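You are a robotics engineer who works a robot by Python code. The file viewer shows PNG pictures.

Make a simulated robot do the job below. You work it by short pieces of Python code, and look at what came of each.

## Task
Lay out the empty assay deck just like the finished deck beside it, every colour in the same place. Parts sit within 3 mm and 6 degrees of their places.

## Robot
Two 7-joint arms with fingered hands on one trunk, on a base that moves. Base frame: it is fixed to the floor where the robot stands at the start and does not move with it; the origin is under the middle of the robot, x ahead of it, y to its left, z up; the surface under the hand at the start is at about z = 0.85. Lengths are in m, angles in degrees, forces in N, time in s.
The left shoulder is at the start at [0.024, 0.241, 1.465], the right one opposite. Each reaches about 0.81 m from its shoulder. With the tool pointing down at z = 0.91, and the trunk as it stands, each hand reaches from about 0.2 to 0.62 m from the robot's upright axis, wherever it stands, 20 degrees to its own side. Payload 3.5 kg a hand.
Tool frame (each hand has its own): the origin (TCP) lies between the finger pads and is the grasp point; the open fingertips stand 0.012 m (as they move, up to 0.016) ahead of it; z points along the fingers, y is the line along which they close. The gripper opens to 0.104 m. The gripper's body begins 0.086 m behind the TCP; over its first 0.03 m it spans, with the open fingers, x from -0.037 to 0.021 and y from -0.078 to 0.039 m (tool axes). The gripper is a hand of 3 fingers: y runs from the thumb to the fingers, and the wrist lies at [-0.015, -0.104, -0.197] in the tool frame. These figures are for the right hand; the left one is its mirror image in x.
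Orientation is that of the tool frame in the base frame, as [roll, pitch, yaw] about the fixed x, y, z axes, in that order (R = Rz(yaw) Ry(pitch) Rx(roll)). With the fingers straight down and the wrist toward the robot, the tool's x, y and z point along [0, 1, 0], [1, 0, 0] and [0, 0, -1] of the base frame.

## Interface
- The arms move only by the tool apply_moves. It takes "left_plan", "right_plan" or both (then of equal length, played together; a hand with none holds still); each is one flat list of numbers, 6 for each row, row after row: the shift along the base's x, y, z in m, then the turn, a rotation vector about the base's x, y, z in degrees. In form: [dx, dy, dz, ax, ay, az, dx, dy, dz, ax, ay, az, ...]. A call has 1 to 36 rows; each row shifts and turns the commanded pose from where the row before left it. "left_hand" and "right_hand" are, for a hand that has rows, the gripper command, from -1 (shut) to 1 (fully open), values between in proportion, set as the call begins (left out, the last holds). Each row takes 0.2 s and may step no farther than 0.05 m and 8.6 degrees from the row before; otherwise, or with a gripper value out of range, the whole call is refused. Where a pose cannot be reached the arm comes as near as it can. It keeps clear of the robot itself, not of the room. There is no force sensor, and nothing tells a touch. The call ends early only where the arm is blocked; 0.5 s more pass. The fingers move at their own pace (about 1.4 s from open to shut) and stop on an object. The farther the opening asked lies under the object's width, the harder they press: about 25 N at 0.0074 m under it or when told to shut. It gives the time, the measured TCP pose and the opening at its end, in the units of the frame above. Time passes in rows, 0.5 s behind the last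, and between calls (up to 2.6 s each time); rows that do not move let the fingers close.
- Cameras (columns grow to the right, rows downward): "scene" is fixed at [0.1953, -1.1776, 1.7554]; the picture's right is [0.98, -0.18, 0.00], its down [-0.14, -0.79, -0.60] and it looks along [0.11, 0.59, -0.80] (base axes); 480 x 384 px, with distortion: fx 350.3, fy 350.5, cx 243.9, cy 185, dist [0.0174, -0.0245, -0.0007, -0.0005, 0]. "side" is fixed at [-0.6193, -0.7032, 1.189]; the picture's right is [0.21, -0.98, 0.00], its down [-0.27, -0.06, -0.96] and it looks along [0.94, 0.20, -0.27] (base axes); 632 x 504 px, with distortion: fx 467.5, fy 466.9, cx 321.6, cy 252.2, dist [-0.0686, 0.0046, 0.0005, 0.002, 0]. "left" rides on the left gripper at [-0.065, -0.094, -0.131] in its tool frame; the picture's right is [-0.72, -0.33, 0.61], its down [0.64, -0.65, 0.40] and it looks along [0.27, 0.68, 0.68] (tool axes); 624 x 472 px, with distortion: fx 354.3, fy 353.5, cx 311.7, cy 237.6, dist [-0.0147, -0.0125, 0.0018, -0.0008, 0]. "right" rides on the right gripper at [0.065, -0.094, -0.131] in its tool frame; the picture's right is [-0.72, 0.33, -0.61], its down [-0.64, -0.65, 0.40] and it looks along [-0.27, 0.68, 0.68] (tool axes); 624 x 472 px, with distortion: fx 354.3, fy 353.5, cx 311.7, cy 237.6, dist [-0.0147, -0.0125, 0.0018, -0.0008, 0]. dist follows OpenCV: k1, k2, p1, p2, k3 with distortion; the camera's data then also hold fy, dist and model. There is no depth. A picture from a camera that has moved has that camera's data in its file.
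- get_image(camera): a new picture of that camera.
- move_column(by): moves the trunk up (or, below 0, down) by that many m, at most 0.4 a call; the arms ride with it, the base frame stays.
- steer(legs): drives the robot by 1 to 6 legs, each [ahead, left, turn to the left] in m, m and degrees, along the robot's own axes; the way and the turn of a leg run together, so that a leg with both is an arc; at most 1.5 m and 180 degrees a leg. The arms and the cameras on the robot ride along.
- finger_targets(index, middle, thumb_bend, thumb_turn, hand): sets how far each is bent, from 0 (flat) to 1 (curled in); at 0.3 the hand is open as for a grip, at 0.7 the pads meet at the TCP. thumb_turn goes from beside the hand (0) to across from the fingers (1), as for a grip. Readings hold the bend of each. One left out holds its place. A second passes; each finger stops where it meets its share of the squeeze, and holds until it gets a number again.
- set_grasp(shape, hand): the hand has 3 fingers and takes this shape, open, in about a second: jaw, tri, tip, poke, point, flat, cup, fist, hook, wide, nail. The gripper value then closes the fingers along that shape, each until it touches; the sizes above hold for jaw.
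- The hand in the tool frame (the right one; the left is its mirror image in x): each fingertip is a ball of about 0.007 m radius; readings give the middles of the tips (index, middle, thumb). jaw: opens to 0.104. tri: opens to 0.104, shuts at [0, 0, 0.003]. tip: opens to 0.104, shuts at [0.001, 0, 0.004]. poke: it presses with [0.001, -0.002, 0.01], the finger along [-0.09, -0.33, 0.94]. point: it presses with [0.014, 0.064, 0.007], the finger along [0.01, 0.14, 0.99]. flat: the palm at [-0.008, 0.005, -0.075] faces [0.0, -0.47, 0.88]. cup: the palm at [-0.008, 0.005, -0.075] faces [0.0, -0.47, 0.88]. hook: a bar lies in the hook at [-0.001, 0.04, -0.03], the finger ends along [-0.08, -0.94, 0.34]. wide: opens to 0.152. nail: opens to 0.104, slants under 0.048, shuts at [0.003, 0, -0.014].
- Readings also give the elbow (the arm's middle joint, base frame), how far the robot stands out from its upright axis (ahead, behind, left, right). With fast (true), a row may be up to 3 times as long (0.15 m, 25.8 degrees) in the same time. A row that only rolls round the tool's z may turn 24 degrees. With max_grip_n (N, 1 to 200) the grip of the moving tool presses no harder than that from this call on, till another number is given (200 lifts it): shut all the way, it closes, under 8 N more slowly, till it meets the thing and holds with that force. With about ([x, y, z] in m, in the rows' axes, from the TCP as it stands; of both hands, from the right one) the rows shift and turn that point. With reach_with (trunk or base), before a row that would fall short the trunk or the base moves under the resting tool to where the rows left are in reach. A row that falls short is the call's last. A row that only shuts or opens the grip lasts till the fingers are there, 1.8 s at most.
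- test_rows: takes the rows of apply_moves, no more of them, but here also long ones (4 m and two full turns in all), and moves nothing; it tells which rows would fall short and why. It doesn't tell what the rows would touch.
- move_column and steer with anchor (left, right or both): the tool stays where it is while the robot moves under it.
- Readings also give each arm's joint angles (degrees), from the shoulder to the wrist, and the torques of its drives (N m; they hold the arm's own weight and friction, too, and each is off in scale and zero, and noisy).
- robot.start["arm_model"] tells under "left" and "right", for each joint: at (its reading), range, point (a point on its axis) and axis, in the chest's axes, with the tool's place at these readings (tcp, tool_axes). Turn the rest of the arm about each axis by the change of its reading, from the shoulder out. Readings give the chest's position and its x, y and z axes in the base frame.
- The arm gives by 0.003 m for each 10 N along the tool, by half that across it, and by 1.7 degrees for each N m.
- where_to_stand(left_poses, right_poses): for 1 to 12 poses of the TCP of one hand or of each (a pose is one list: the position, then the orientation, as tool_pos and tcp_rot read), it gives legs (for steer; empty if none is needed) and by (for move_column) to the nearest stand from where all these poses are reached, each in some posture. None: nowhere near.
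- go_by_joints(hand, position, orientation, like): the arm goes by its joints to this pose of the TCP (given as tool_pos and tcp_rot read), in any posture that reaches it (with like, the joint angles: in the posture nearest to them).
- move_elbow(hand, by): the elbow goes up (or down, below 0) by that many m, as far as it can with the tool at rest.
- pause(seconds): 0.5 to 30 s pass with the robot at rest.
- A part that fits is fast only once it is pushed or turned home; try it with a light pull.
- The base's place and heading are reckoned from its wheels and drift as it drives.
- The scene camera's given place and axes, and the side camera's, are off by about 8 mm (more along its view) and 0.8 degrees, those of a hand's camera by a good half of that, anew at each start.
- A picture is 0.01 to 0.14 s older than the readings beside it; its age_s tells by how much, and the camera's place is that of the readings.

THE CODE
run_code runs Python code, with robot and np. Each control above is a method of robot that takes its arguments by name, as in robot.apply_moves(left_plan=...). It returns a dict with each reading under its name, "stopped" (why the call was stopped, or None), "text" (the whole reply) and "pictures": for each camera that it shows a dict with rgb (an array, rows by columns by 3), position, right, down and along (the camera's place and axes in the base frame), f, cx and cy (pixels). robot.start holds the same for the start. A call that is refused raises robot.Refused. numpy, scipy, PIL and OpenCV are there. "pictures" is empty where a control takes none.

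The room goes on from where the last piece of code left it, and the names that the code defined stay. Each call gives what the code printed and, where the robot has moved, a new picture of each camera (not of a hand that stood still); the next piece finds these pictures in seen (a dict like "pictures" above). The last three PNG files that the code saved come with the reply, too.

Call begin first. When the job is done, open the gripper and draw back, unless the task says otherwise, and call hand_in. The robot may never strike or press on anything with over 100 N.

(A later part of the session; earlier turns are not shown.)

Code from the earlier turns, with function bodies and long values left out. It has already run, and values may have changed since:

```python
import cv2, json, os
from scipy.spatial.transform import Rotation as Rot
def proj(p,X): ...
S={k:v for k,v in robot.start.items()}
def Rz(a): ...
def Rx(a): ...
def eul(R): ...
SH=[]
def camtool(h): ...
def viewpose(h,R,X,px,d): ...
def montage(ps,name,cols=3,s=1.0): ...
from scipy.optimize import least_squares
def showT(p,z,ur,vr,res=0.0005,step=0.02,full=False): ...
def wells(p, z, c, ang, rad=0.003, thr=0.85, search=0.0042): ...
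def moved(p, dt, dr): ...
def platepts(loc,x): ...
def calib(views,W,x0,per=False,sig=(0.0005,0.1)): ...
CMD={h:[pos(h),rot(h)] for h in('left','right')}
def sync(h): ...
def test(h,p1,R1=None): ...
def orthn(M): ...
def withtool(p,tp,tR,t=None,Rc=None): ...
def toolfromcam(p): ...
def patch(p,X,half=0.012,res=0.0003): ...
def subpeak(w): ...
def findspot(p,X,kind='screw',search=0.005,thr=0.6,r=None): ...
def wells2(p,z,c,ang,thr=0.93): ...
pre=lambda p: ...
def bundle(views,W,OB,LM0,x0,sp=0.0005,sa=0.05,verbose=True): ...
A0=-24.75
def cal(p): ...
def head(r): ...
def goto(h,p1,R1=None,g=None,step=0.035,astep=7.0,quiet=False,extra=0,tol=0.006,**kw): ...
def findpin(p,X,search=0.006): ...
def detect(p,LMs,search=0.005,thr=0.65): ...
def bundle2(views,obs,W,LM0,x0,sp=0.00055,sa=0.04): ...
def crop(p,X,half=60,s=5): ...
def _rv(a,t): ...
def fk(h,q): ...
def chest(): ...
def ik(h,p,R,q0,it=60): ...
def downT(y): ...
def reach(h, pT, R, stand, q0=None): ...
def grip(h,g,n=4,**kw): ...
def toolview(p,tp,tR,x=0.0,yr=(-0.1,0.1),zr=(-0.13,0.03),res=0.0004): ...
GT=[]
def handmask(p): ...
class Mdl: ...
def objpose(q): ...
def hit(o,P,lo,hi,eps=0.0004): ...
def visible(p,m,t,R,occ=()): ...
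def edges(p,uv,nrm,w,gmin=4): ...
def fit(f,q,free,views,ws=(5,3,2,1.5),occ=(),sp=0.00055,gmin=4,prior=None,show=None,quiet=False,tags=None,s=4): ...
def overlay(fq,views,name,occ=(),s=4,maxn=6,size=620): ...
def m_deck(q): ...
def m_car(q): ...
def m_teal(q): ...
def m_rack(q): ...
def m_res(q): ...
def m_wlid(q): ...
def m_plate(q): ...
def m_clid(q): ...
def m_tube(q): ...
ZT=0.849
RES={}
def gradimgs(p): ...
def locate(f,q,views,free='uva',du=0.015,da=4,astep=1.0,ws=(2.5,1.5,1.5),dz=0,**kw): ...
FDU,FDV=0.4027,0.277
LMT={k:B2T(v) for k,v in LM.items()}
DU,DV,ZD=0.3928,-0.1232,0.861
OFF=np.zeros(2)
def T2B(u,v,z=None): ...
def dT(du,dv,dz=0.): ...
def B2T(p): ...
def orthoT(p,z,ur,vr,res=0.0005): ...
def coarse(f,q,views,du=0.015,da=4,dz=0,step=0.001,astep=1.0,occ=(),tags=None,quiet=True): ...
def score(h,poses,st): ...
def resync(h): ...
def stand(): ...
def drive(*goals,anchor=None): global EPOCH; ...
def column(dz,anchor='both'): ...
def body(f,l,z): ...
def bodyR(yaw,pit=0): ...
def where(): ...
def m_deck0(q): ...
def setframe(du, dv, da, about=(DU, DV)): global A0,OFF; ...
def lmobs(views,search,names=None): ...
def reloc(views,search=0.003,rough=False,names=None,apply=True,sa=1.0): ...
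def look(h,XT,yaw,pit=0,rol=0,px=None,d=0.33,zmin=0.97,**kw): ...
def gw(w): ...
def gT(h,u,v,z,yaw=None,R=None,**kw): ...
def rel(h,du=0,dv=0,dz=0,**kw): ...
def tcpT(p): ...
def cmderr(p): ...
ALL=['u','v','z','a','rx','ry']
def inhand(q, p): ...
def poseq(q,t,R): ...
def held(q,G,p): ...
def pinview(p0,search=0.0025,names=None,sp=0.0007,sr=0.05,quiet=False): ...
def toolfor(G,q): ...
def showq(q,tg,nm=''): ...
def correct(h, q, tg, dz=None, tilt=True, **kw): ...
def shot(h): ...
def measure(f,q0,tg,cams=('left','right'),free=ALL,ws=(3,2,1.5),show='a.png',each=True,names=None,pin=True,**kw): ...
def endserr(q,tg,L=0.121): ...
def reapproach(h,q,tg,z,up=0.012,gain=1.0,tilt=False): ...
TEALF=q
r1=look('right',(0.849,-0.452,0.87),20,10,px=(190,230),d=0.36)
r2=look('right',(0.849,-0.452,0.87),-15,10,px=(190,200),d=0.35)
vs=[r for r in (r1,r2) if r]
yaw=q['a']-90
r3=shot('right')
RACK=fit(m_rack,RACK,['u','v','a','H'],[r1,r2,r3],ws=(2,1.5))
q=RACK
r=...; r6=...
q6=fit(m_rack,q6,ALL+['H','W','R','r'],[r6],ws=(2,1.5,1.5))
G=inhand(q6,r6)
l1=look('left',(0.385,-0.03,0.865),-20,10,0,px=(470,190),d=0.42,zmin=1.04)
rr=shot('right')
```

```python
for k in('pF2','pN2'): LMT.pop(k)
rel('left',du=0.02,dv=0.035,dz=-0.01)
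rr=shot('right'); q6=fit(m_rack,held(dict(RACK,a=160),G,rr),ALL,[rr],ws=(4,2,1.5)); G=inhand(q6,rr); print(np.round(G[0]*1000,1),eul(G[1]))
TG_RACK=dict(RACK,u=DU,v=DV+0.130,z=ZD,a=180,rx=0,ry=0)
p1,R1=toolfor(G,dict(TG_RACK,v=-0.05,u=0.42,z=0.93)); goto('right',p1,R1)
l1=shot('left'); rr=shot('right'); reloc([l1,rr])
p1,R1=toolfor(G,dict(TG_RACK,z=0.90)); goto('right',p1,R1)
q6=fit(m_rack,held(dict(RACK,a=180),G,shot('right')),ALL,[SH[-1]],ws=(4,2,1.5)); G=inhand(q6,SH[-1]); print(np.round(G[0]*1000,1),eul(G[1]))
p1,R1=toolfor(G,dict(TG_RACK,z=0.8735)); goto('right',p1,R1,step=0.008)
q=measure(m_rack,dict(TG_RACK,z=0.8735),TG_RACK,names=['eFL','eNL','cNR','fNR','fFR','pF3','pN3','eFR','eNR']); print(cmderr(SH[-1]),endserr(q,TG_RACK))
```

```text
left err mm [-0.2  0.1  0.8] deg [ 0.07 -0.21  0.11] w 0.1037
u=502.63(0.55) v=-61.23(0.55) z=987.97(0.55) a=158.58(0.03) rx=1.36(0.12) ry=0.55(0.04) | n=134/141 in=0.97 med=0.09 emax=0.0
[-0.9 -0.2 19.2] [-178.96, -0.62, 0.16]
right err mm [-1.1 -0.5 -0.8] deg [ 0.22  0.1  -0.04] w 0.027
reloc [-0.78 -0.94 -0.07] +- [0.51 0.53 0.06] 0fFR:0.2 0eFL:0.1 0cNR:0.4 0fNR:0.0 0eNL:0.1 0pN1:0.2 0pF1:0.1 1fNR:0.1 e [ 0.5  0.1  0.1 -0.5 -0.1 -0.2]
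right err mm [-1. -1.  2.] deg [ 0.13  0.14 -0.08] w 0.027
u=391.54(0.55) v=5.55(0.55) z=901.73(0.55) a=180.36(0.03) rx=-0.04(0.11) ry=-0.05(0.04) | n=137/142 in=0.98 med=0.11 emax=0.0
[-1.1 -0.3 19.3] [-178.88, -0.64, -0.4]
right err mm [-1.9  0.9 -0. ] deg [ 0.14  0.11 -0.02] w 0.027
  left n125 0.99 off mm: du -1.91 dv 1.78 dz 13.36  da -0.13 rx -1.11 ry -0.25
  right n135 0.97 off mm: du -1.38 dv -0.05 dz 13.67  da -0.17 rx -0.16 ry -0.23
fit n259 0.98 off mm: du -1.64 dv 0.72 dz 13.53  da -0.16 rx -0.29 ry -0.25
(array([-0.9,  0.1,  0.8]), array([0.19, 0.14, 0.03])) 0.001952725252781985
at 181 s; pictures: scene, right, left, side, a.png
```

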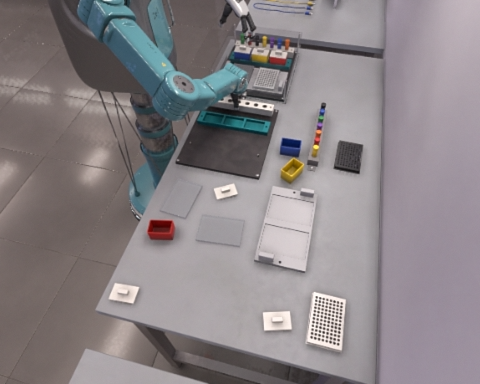

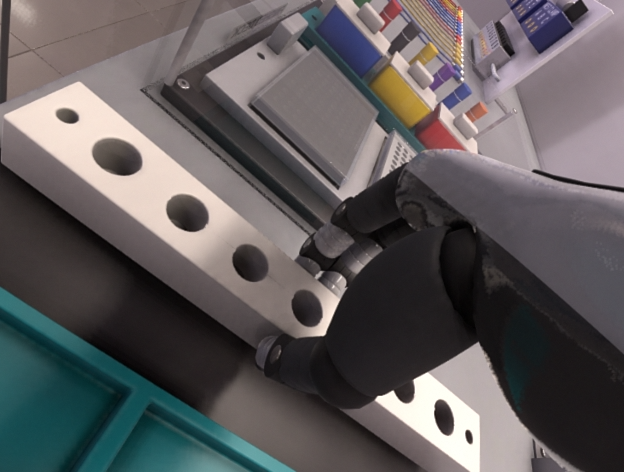

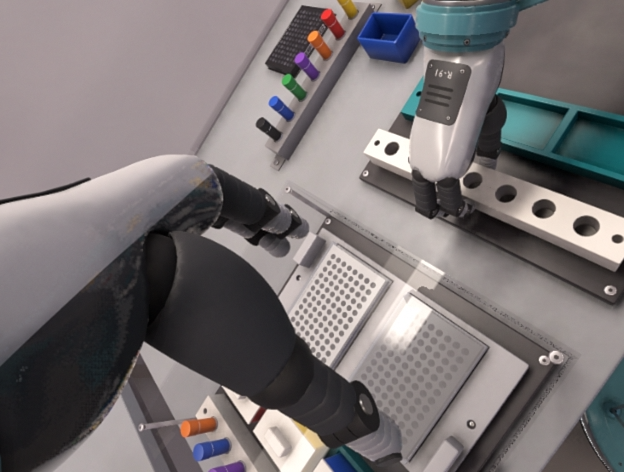

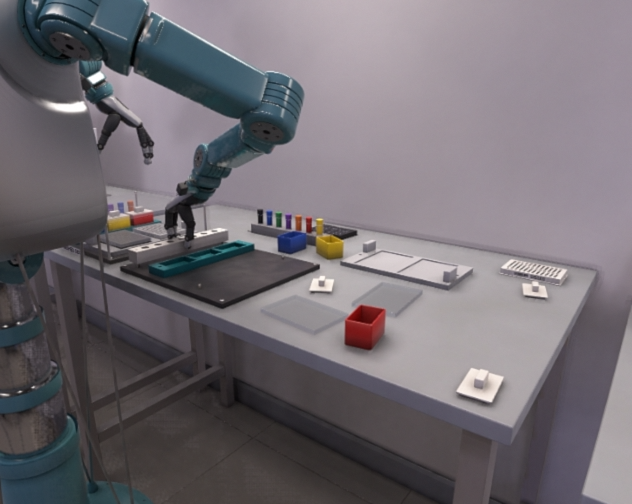

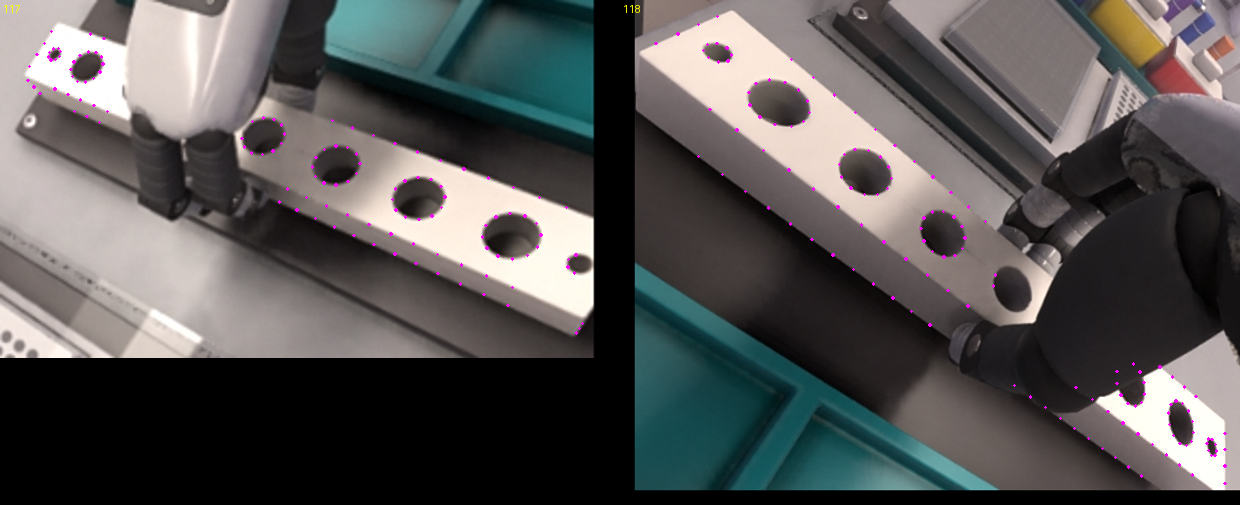

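```python
DECKQ=dict(u=DU,v=DV,z=ZD,a=0)
def m_deck1(q):
    m=Mdl(); m.box((0,0),0.2892,0.3390,-0.012,-0.0003,(20,20),bot=False); return m.done()
TEALF=dict(TEALF,rx=0,ry=0,u=DU+0.0004,v=DV+0.050,a=0.13)
STAT={'teal':(m_teal,TEALF)}
def pinview(p0,search=0.0025,names=None,sp=0.0007,sr=0.05,quiet=False,occ=(),stat=None):
    p=cal(p0); p['mask']=handmask(p0); stat=list((STAT if stat is None else stat).values())
    allocc=list(occ)+stat
    ob=[]
    for o in lmobs([p0],search,names):
        X=T2B(*LMT[o[1]])[None]+[0,0,0.001]; ok=True
        for f,q in allocc:
            t2,R2=objpose(q); Ri=R2.inv()
            for lo,hi in f(q).solids: ok&=not hit(Ri.apply(p['position']-t2),Ri.apply(X-t2),lo,hi,-0.003)[0]
        if ok: ob.append(o)
    X=np.array([T2B(*LMT[n]) for _,n,_ in ob]).reshape(-1,3); uv=np.array([o[2] for o in ob]).reshape(-1,2); x=np.zeros(6)
    for w in(3.5,2,1.5):
        pp=moved(p,x[:3]*0.001,np.radians(x[3:])); Ws=[np.zeros((0,3))];Us=[np.zeros((0,2))];Ns=[np.zeros((0,2))];Wt=[np.zeros(0)]
        for f,q in stat:
            m=f(q); t,R=objpose(q); vis=visible(pp,m,t,R,[o for o in allocc if o[1] is not q])
            vis&=np.array([not s.endswith('b') for s in m.tag])
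            if vis.sum()<3: continue
            W=t+R.apply(m.P[vis]); u0=proj(pp,W); tg=proj(pp,W+1e-4*R.apply(m.T[vis]))-u0; tg/=np.linalg.norm(tg,axis=1,keepdims=True)+1e-12
            nr=tg[:,::-1]*[1,-1]; d,ok,b=edges(pp,u0,nr,w,5)
            Ws.append(W[ok]);Us.append((u0+d[:,None]*nr)[ok]);Ns.append(nr[ok]);Wt.append(np.full(ok.sum(),min(1,np.sqrt(25/max(ok.sum(),1)))))
        Ws,Us,Ns,Wt=map(np.concatenate,(Ws,Us,Ns,Wt))
        def f(x,raw=False):
            c=moved(p,x[:3]*0.001,np.radians(x[3:])); a=(proj(c,X)-uv); b=((proj(c,Ws)-Us)*Ns).sum(1)
            if raw: return a,b
            a=a.ravel()/0.2; b=b/0.35; k=max(1.5,w)
            rb=lambda r: np.sign(r)*k*np.sqrt(np.log1p((r/k)**2))
            return np.r_[rb(a),rb(b)*Wt,x[:3]*0.001/sp,x[3:]/sr]
        x=least_squares(f,x).x
    q=moved(p,x[:3]*0.001,np.radians(x[3:])); q['fixed']=True; a,b=f(x,True)
    if not quiet: print('pin',p0['cam'],np.round(x,2),' '.join(f'{o[1]}:{r:.1f}' for o,r in zip(ob,np.linalg.norm(a,axis=1))),'edges',len(b),round(np.median(np.abs(b)),2) if len(b) else '')
    return q
def measure(f,q0,tg,cams=('left','right'),free=ALL,ws=(3,2,1.5),show='a.png',each=True,names=None,pin=True,ps=None,verbose=False,du=0,**kw):
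    ps=ps or [shot(h) for h in cams]; vs=[pinview(p,names=names,quiet=not verbose,occ=[(f,q0)]) if pin else p for p in ps]
    kw.setdefault('occ',[])
    if du: q0=coarse(f,q0,vs,du,2,step=0.001,astep=1.0,tags=kw.get('tags'),occ=kw['occ'])
    if each and len(vs)>1:
        for v in vs:
            q=fit(f,q0,free,[v],ws=ws,sp=0.0001,quiet=True,**kw); showq(q,tg,'  '+v['cam']+' n%d %.2f'%(q['_n'],q['_in']))
    q=fit(f,q0,free,vs,ws=ws,sp=0.0003,show=show,quiet=True,**kw); showq(q,tg,'fit n%d %.2f'%(q['_n'],q['_in'])); q['_v']=vs
    return q
q=measure(m_rack,q,TG_RACK,ps=SH[-2:],verbose=True,show=None)
q=measure(m_rack,q,TG_RACK,ps=SH[-2:],free=['u','v','z','a','rx','ry','H'],each=False,show=None); print(q['H'])
```

```text
pin left [-0.65  0.06  0.05 -0.01  0.01 -0.01] fFR:0.2 eFL:0.1 cNR:0.4 fNR:0.0 eNL:0.2 edges 57 0.21
pin right [ 0.62 -0.4  -0.11  0.04 -0.01 -0.02] fNR:2.3 edges 27 0.32
  left n125 0.99 off mm: du -1.92 dv 1.78 dz 13.39  da -0.13 rx -1.12 ry -0.24
  right n135 0.97 off mm: du -0.28 dv 0.69 dz 14.33  da -0.15 rx -0.18 ry -0.22
fit n259 0.99 off mm: du -1.11 dv 1.12 dz 13.95  da -0.15 rx -0.31 ry -0.23
fit n259 0.98 off mm: du -1.10 dv 1.26 dz 13.48  da -0.16 rx -0.60 ry -0.21
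0.02693988041069423
at 181 s; pictures: none, as the robot has not moved
```

```python
rel('right',du=0.0012,dv=-0.0010,dz=-0.003,step=0.002,quiet=True)
q=measure(m_rack,dict(TG_RACK,z=0.8715),TG_RACK,verbose=True,show=None); print(cmderr(SH[-1]))
```

```text
pin left [-0.67  0.06  0.06 -0.01  0.01 -0.01] fFR:0.2 eFL:0.1 cNR:0.3 fNR:0.0 eNL:0.2 edges 58 0.22
pin right [-0.48 -0.31 -0.14  0.03 -0.02 -0.02] fNR:0.1 edges 32 0.36
  left n127 0.99 off mm: du -0.63 dv 0.90 dz 11.21  da -0.25 rx -1.15 ry -0.39
  right n136 0.98 off mm: du -0.43 dv 0.02 dz 11.00  da -0.28 rx -0.01 ry -0.32
fit n262 0.98 off mm: du -0.49 dv 0.26 dz 11.04  da -0.26 rx -0.15 ry -0.35
(array([-1.3,  0.9,  1.5]), array([ 0.03,  0.18, -0.05]))
at 182 s; pictures: scene, side
```

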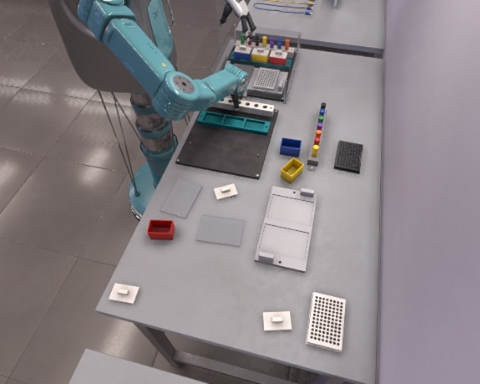

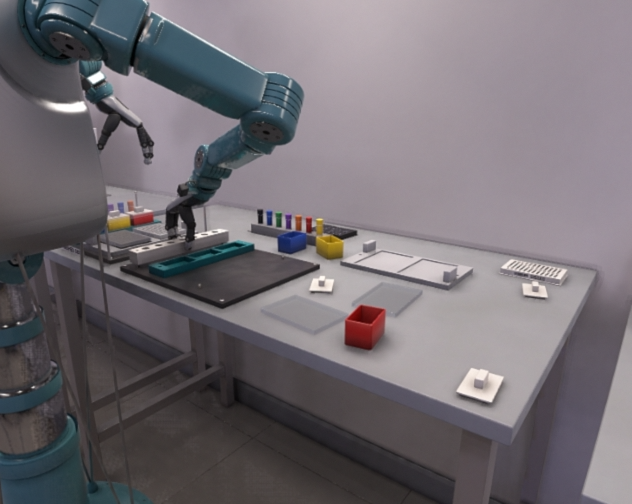

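```python
goto('right',CMD['right'][0]+dT(0.0003,-0.0002,-0.006),Rz(0.2)*CMD['right'][1],step=0.002)
q=measure(m_rack,dict(TG_RACK,z=0.866),TG_RACK,ws=(4,2,1.5)); print(cmderr(SH[-1]))
if q['z']-ZD<0.0065 and abs(q['ry'])<0.8:
    rel('right',dz=-(q['z']-ZD)-0.001,step=0.002); q=measure(m_rack,dict(q,z=ZD),TG_RACK,each=False,show=None); print(cmderr(SH[-1]))
```

```text
right err mm [-0.9  0.8  0.4] deg [ 0.18  0.2  -0.22] w 0.027
  left n127 0.98 off mm: du 0.33 dv 0.59 dz 4.58  da -0.09 rx -0.93 ry -0.41
  right n136 0.97 off mm: du 0.55 dv 0.01 dz 4.00  da -0.10 rx -0.11 ry -0.41
fit n263 0.98 off mm: du 0.47 dv 0.15 dz 4.19  da -0.10 rx -0.21 ry -0.41
(array([-0.5,  0.5,  0.8]), array([ 0.11,  0.24, -0.11]))
right err mm [-1.3 -1.3  2.2] deg [ 0.14  0.11 -0.12] w 0.027
fit n267 0.99 off mm: du 0.40 dv -0.05 dz 1.26  da -0.17 rx 0.18 ry 0.07
(array([-0.9, -1. ,  2.9]), array([ 0.06,  0.14, -0.14]))
at 184 s; pictures: scene, right, side, a.png
```

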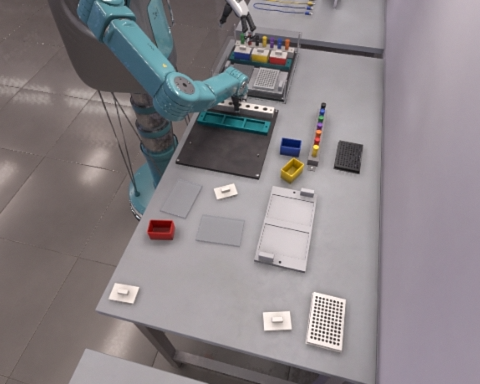

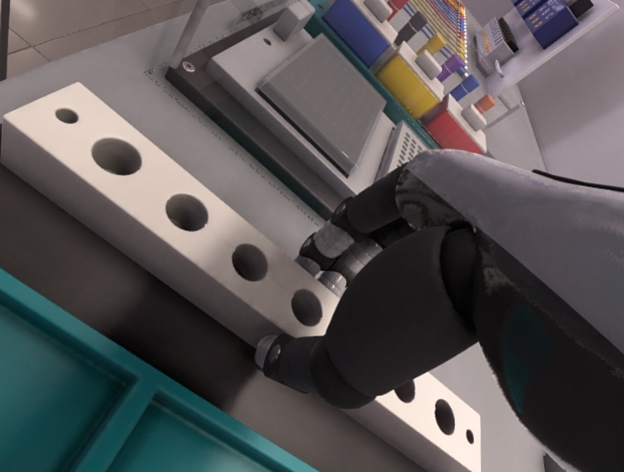

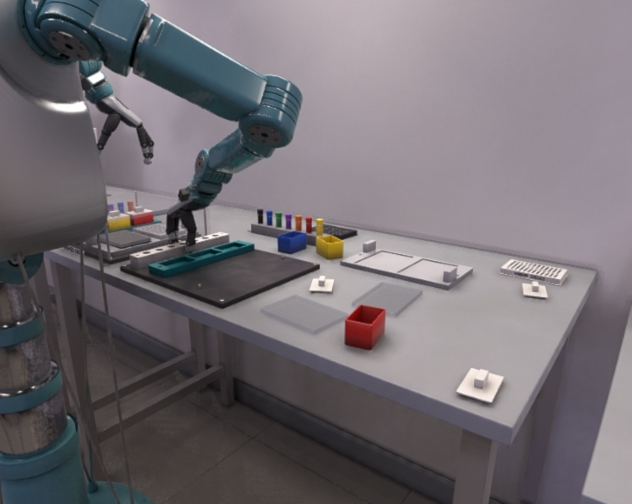

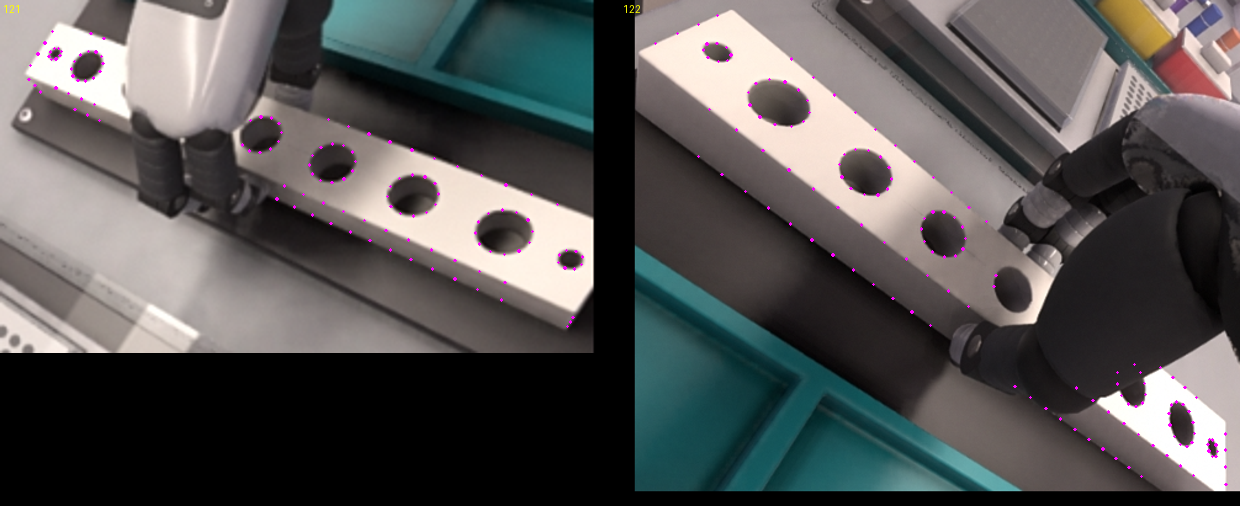

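```python
rel('right',dz=0.0015,quiet=True)
grip('right',gw(0.048),5); rel('right',dz=0.06,step=0.02); rel('right',dv=-0.06,dz=0.03)
RACK['H']=0.0275
q=measure(m_rack,dict(q,z=ZD,H=0.0275),TG_RACK,free=['u','v','z','a','rx','ry']); RACKF=dict(q,rx=0,ry=0,z=ZD,H=0.0275+q['z']-ZD)
STAT['rack']=(m_rack,RACKF)
for k in('pF1','pN1'): LMT.pop(k)
# finished deck rack top, from the old pictures (old frame)
sv=(A0,OFF.copy()); A0,OFF=-24.75,np.zeros(2)
def m_racktop(q):
    m=Mdl(); m.box((0,0),q['L'],q['W'],-0.027,0,(26,4),bot=False)
    for s in(-1,1): m.circ((s*0.121,0),0.0033,0,10)
    return m.done()
fq=fit(m_racktop,dict(u=FDU,v=0.407,z=0.8888,a=0,L=0.262,W=0.034),['u','v','z','a','W'],[SH[i] for i in (1,9,19,21,16,14,0,7)],ws=(2,1.5,1.5))
def m_tealtop(q):
    m=Mdl(); m.box((0,0),q['L'],q['W'],-0.017,0,(26,6),bot=False)
    for s in(-1,1): m.circ((s*0.121,0),0.0035,0,10)
    return m.done()
def m_blk(q):
    m=Mdl(); m.box((0,0),0.222,0.045,0,0.05); return m.done()
fq=fit(m_tealtop,dict(u=FDU,v=0.327,z=0.879,a=0,L=0.262,W=0.056),['u','v','z','a','W'],[SH[i] for i in (1,9,19,21,16,14,0,7,10,8,13)],ws=(2,1.5,1.5),occ=[(m_blk,dict(u=FDU,v=0.327,z=0.861,a=0))])
A0,OFF=sv
print('new rack top',RACKF['H']+ZD,'new teal top',TEALF['z']+TEALF['H'])
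```

```text
right err mm [-1.1 -0.5  0.3] deg [ 0.14  0.11 -0.22] w 0.0481
right err mm [ 0.7  0.6 -1.8] deg [ 0.19 -0.02 -0.12] w 0.0481
  left n188 0.99 off mm: du 0.47 dv -0.60 dz 0.06  da 0.04 rx 0.41 ry 0.16
  right n124 1.00 off mm: du 0.41 dv -0.17 dz 0.06  da -0.13 rx 0.06 ry 0.19
fit n312 0.99 off mm: du 0.39 dv -0.38 dz 0.10  da -0.00 rx 0.31 ry 0.04
u=403.00(0.25) v=406.35(0.30) z=889.41(0.39) a=-0.02(0.03) W=33.65(0.09) | n=326/353 in=0.94 med=0.09 emax=1.6
u=402.70(0.23) v=326.95(0.26) z=878.40(0.36) a=0.01(0.03) W=55.82(0.23) | n=360/361 in=0.97 med=0.11 emax=2.1
new rack top 0.8886049209441538 new teal top 0.8785916552533214
at 188 s; pictures: scene, right, side, a.png
```

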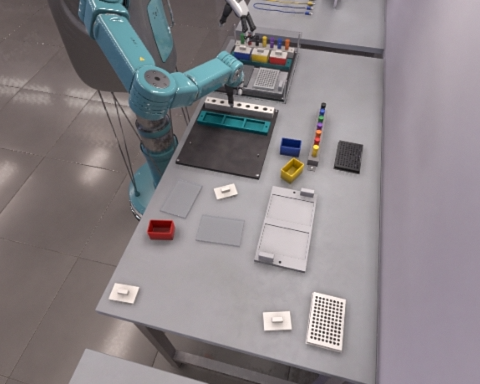

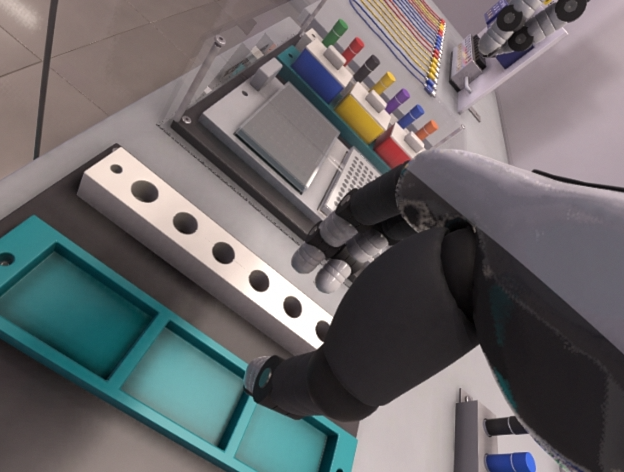

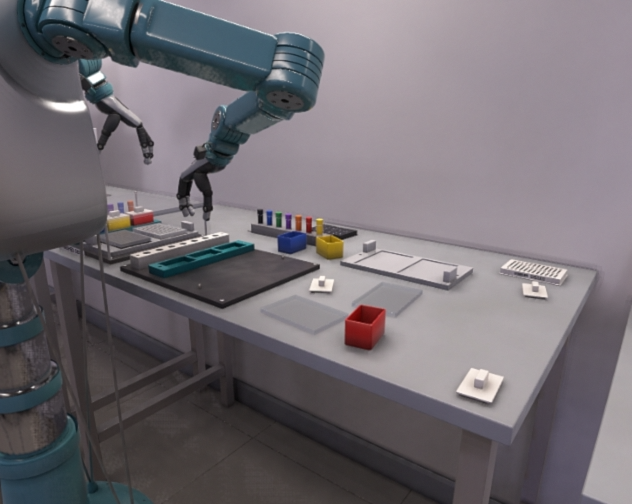

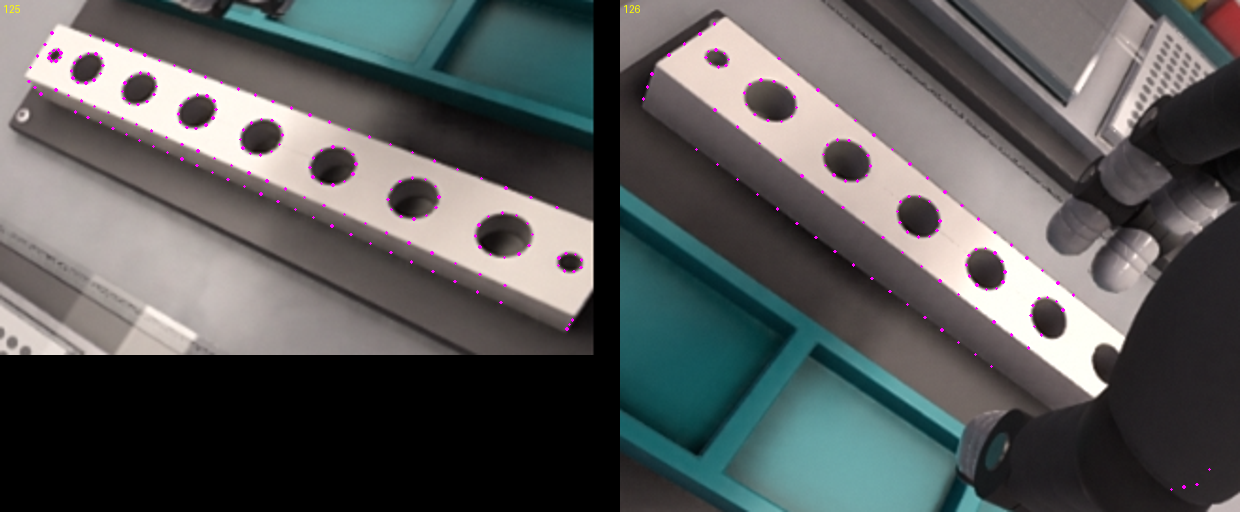

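```python
def pick(h,f,q,yaw,ztcp,w,zabove=0.04,views=(),N=15,lift=0.03,xoff=0.001,yoff=0.0,refit=True,R=None,ws=(2.5,1.5,1.5),tags=None,show='a.png'):
    # yaw is given relative to the part's angle
    def tp(q,z):
        Rr=downT(q['a']+yaw)*(R if R is not None else Rot.identity()); return T2B(q['u'],q['v'],z)+Rr.apply([xoff*(1 if h=='right' else -1),yoff,0]),Rr
    p1,R1=tp(q,ztcp+zabove); p0=CMD[h][0]
    r=goto(h,[p1[0],p1[1],max(p0[2],p1[2]+0.03)],R1,g=gw(w),quiet=True)
    if r['bad']: return None
    r=goto(h,p1,R1,step=0.02,extra=1,quiet=True)
    if r['bad']: return None
    p=shot(h); ce=cmderr(p)
    if refit: q=fit(f,q,['u','v','a'],list(views)+[p],ws=ws,tags=tags)
    p1,R1=tp(q,ztcp); r=goto(h,p1,R1,step=0.010,quiet=True)
    if r['bad']: return None
    p2=shot(h); print('cmd err',ce[0],cmderr(p2)[0],'w',S[h+'_grip_width'])
    r=grip(h,-1,4,max_grip_n=N); print('shut',S[h+'_grip_width'],S[h+'_fingertips'])
    rel(h,dz=lift,step=0.008,extra=1,quiet=True); p3=shot(h); print('lifted w',S[h+'_grip_width'])
    q2=fit(f,dict(q,z=q['z']+lift,rx=0,ry=0),ALL,[p3],ws=(8,5,3,2,1.5),show=show,tags=tags,prior=dict(rx=3,ry=3,a=3,u=.004,v=.004,z=.004))
    G=inhand(q2,p3); print('G',np.round(G[0]*1000,1),eul(G[1])); montage([p,p2,p3],'b.png',cols=3)
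    return q2,G
RES0=dict(z=ZT,L=0.0677,W=0.0436,H=0.0403,t=0.0024)
r1=look('right',(0.625,-0.2,0.88),20,15,px=(190,230),d=0.30)
r2=look('right',(0.637,-0.247,0.88),-28,5,px=(190,230),d=0.27)
for c in('blue','yellow'): RES[c]=locate(m_res,dict(RES[c],**RES0),[r1,r2],['u','v','a'],du=0.004,da=1,ws=(1.5,1.2,1.2))
out=pick('right',m_res,RES['yellow'],-90,0.881,0.062,views=[r2],ws=(1.8,1.5))
```

```text
u=615.41(0.44) v=-144.77(0.41) a=2.06(0.17) | n=81/96 in=0.90 med=0.16 emax=0.6
u=636.91(0.46) v=-248.74(0.41) a=62.18(0.12) | n=136/144 in=0.96 med=0.14 emax=0.6
u=636.92(0.43) v=-248.18(0.45) a=62.22(0.12) | n=114/115 in=1.00 med=0.13 emax=0.5
cmd err [0.4 0.3 0.7] [0.2 0.3 0.9] w 0.0602
shut 0.0375 [[0.006, 0.0252, 0.0042], [-0.0115, 0.0266, 0.0035], [0.0, -0.028, 0.0029]]
lifted w 0.0375
u=641.20(1.32) v=-241.10(1.80) z=877.11(1.17) a=67.46(0.59) rx=-0.12(0.28) ry=-11.08(2.41) | n=21/33 in=0.76 med=0.27 emax=0.0
G [ 6.6  1.1 36. ] [179.86, 11.23, -5.05]
at 200 s; pictures: scene, right, side, a.png, b.png
```

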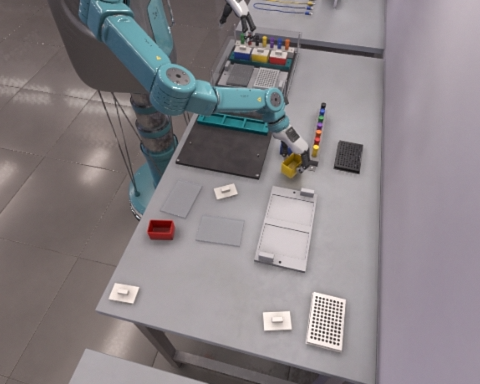

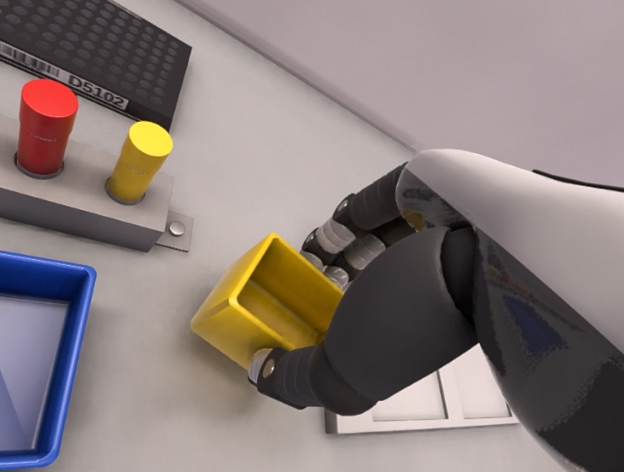

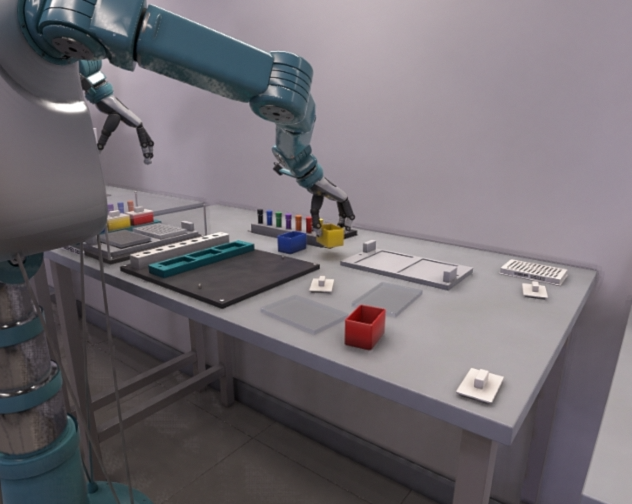

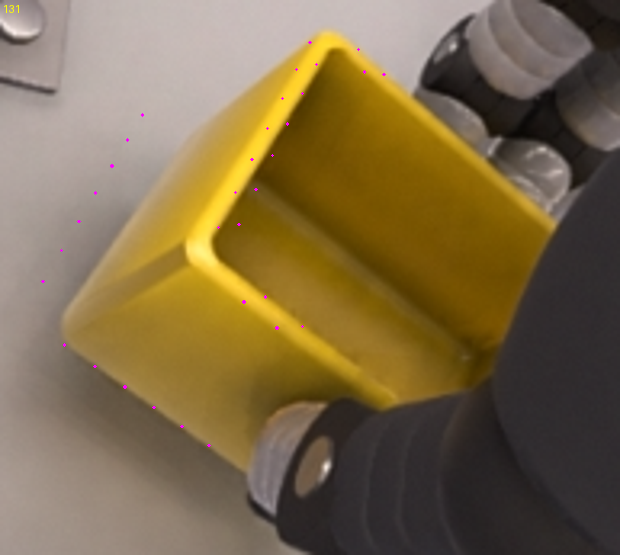

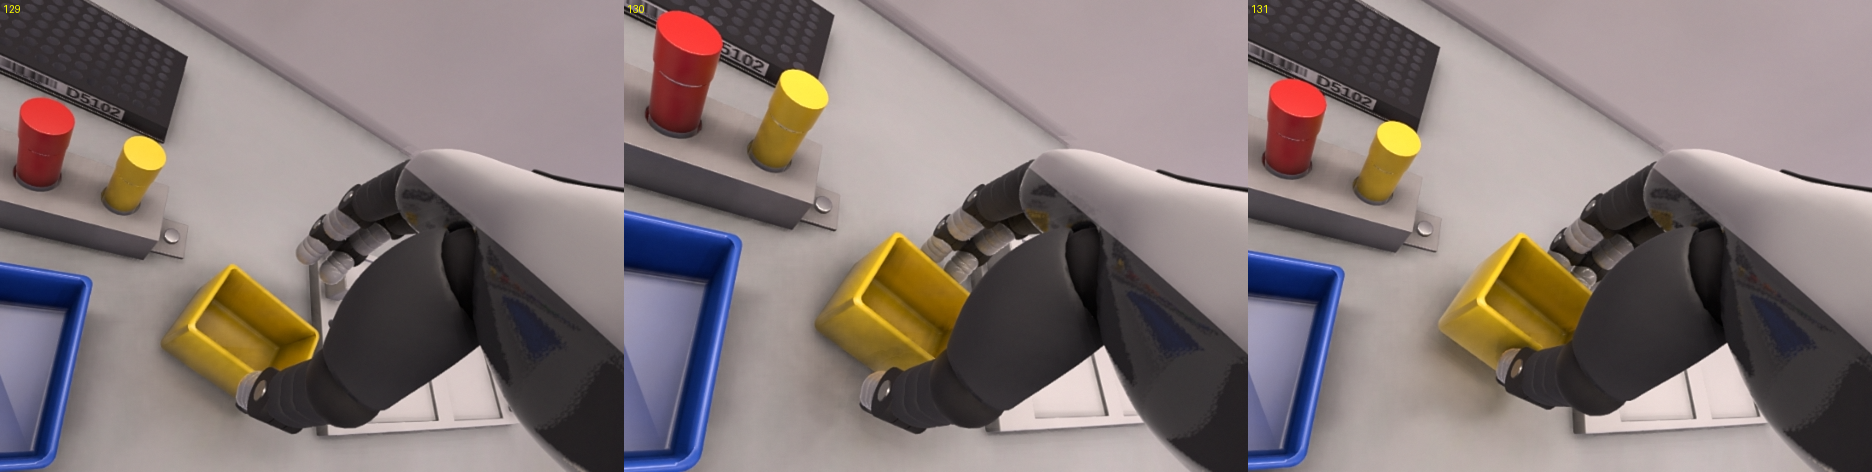

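```python
def handmask(p):
    if p['cam'] not in CMD: return np.zeros(p['rgb'].shape[:2],np.uint8)
    if 'mask' in p: return p['mask']
    h=p['cam']; m=np.zeros((472,624),np.uint8)
    tips=np.array(p.get('tips',robot.start[h+'_fingertips']))+[0,0,0.002]
    q=cal(withtool(dict(p,fixed=False),np.zeros(3),Rot.identity())); uv=proj(q,tips)
    mir=(lambda a:np.array(a,float)) if h=='right' else (lambda a:np.array([620-a[0],a[1]-1.]))
    k=np.clip(-tips[2][1]/0.06,0,1)
    def cap(a,ra,b,rb):
        for t in np.linspace(0,1,25):
            c=(1-t)*a+t*b; cv2.circle(m,(int(c[0]),int(c[1])),int((1-t)*ra+t*rb),255,-1)
    d=mir((1,0))-mir((0,0))
    ip=uv[2]+d*(14+18*k)+[0,8-30*k*k]; mp=mir((346-8*k,332+88*k-42*k*k)); 
    cap(uv[2],19+6*k,ip,25+10*k); cap(ip,24+8*k,mp,36+5*k); cap(mir((366,318+16*k)),50,mir((420,285)),66)
    for i in(0,1): cap(uv[i],14,mir((345-8*(1-k)+22*i,212+24*(1-k)+20*i)),21); cap(mir((345-8*(1-k)+22*i,212+24*(1-k)+20*i)),21,mir((415,190)),32)
    cv2.fillPoly(m,[np.array([mir(a) for a in [(392,185),(415,145),(480,148),(550,166),(630,182),(630,475),(565,475),(520,425),(470,340)]]).astype(np.int32)],255)
    p['mask']=m; return m
ims=[]
for i in (39,41,45,47,49,51,131,106,1):
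    p=dict(SH[i]); p.pop('mask',None)
    if 'tips' not in p and i>38: p['tips']=np.array(GT[(i-39)//2][2])
    m=handmask(p); im=np.array(p['rgb']); cs,_=cv2.findContours(m,cv2.RETR_LIST,cv2.CHAIN_APPROX_NONE); cv2.drawContours(im,cs,-1,(0,255,0),1); ims.append(im)
montage(ims,'a.png',cols=3)
```

```text
at 200 s; pictures: a.png
```

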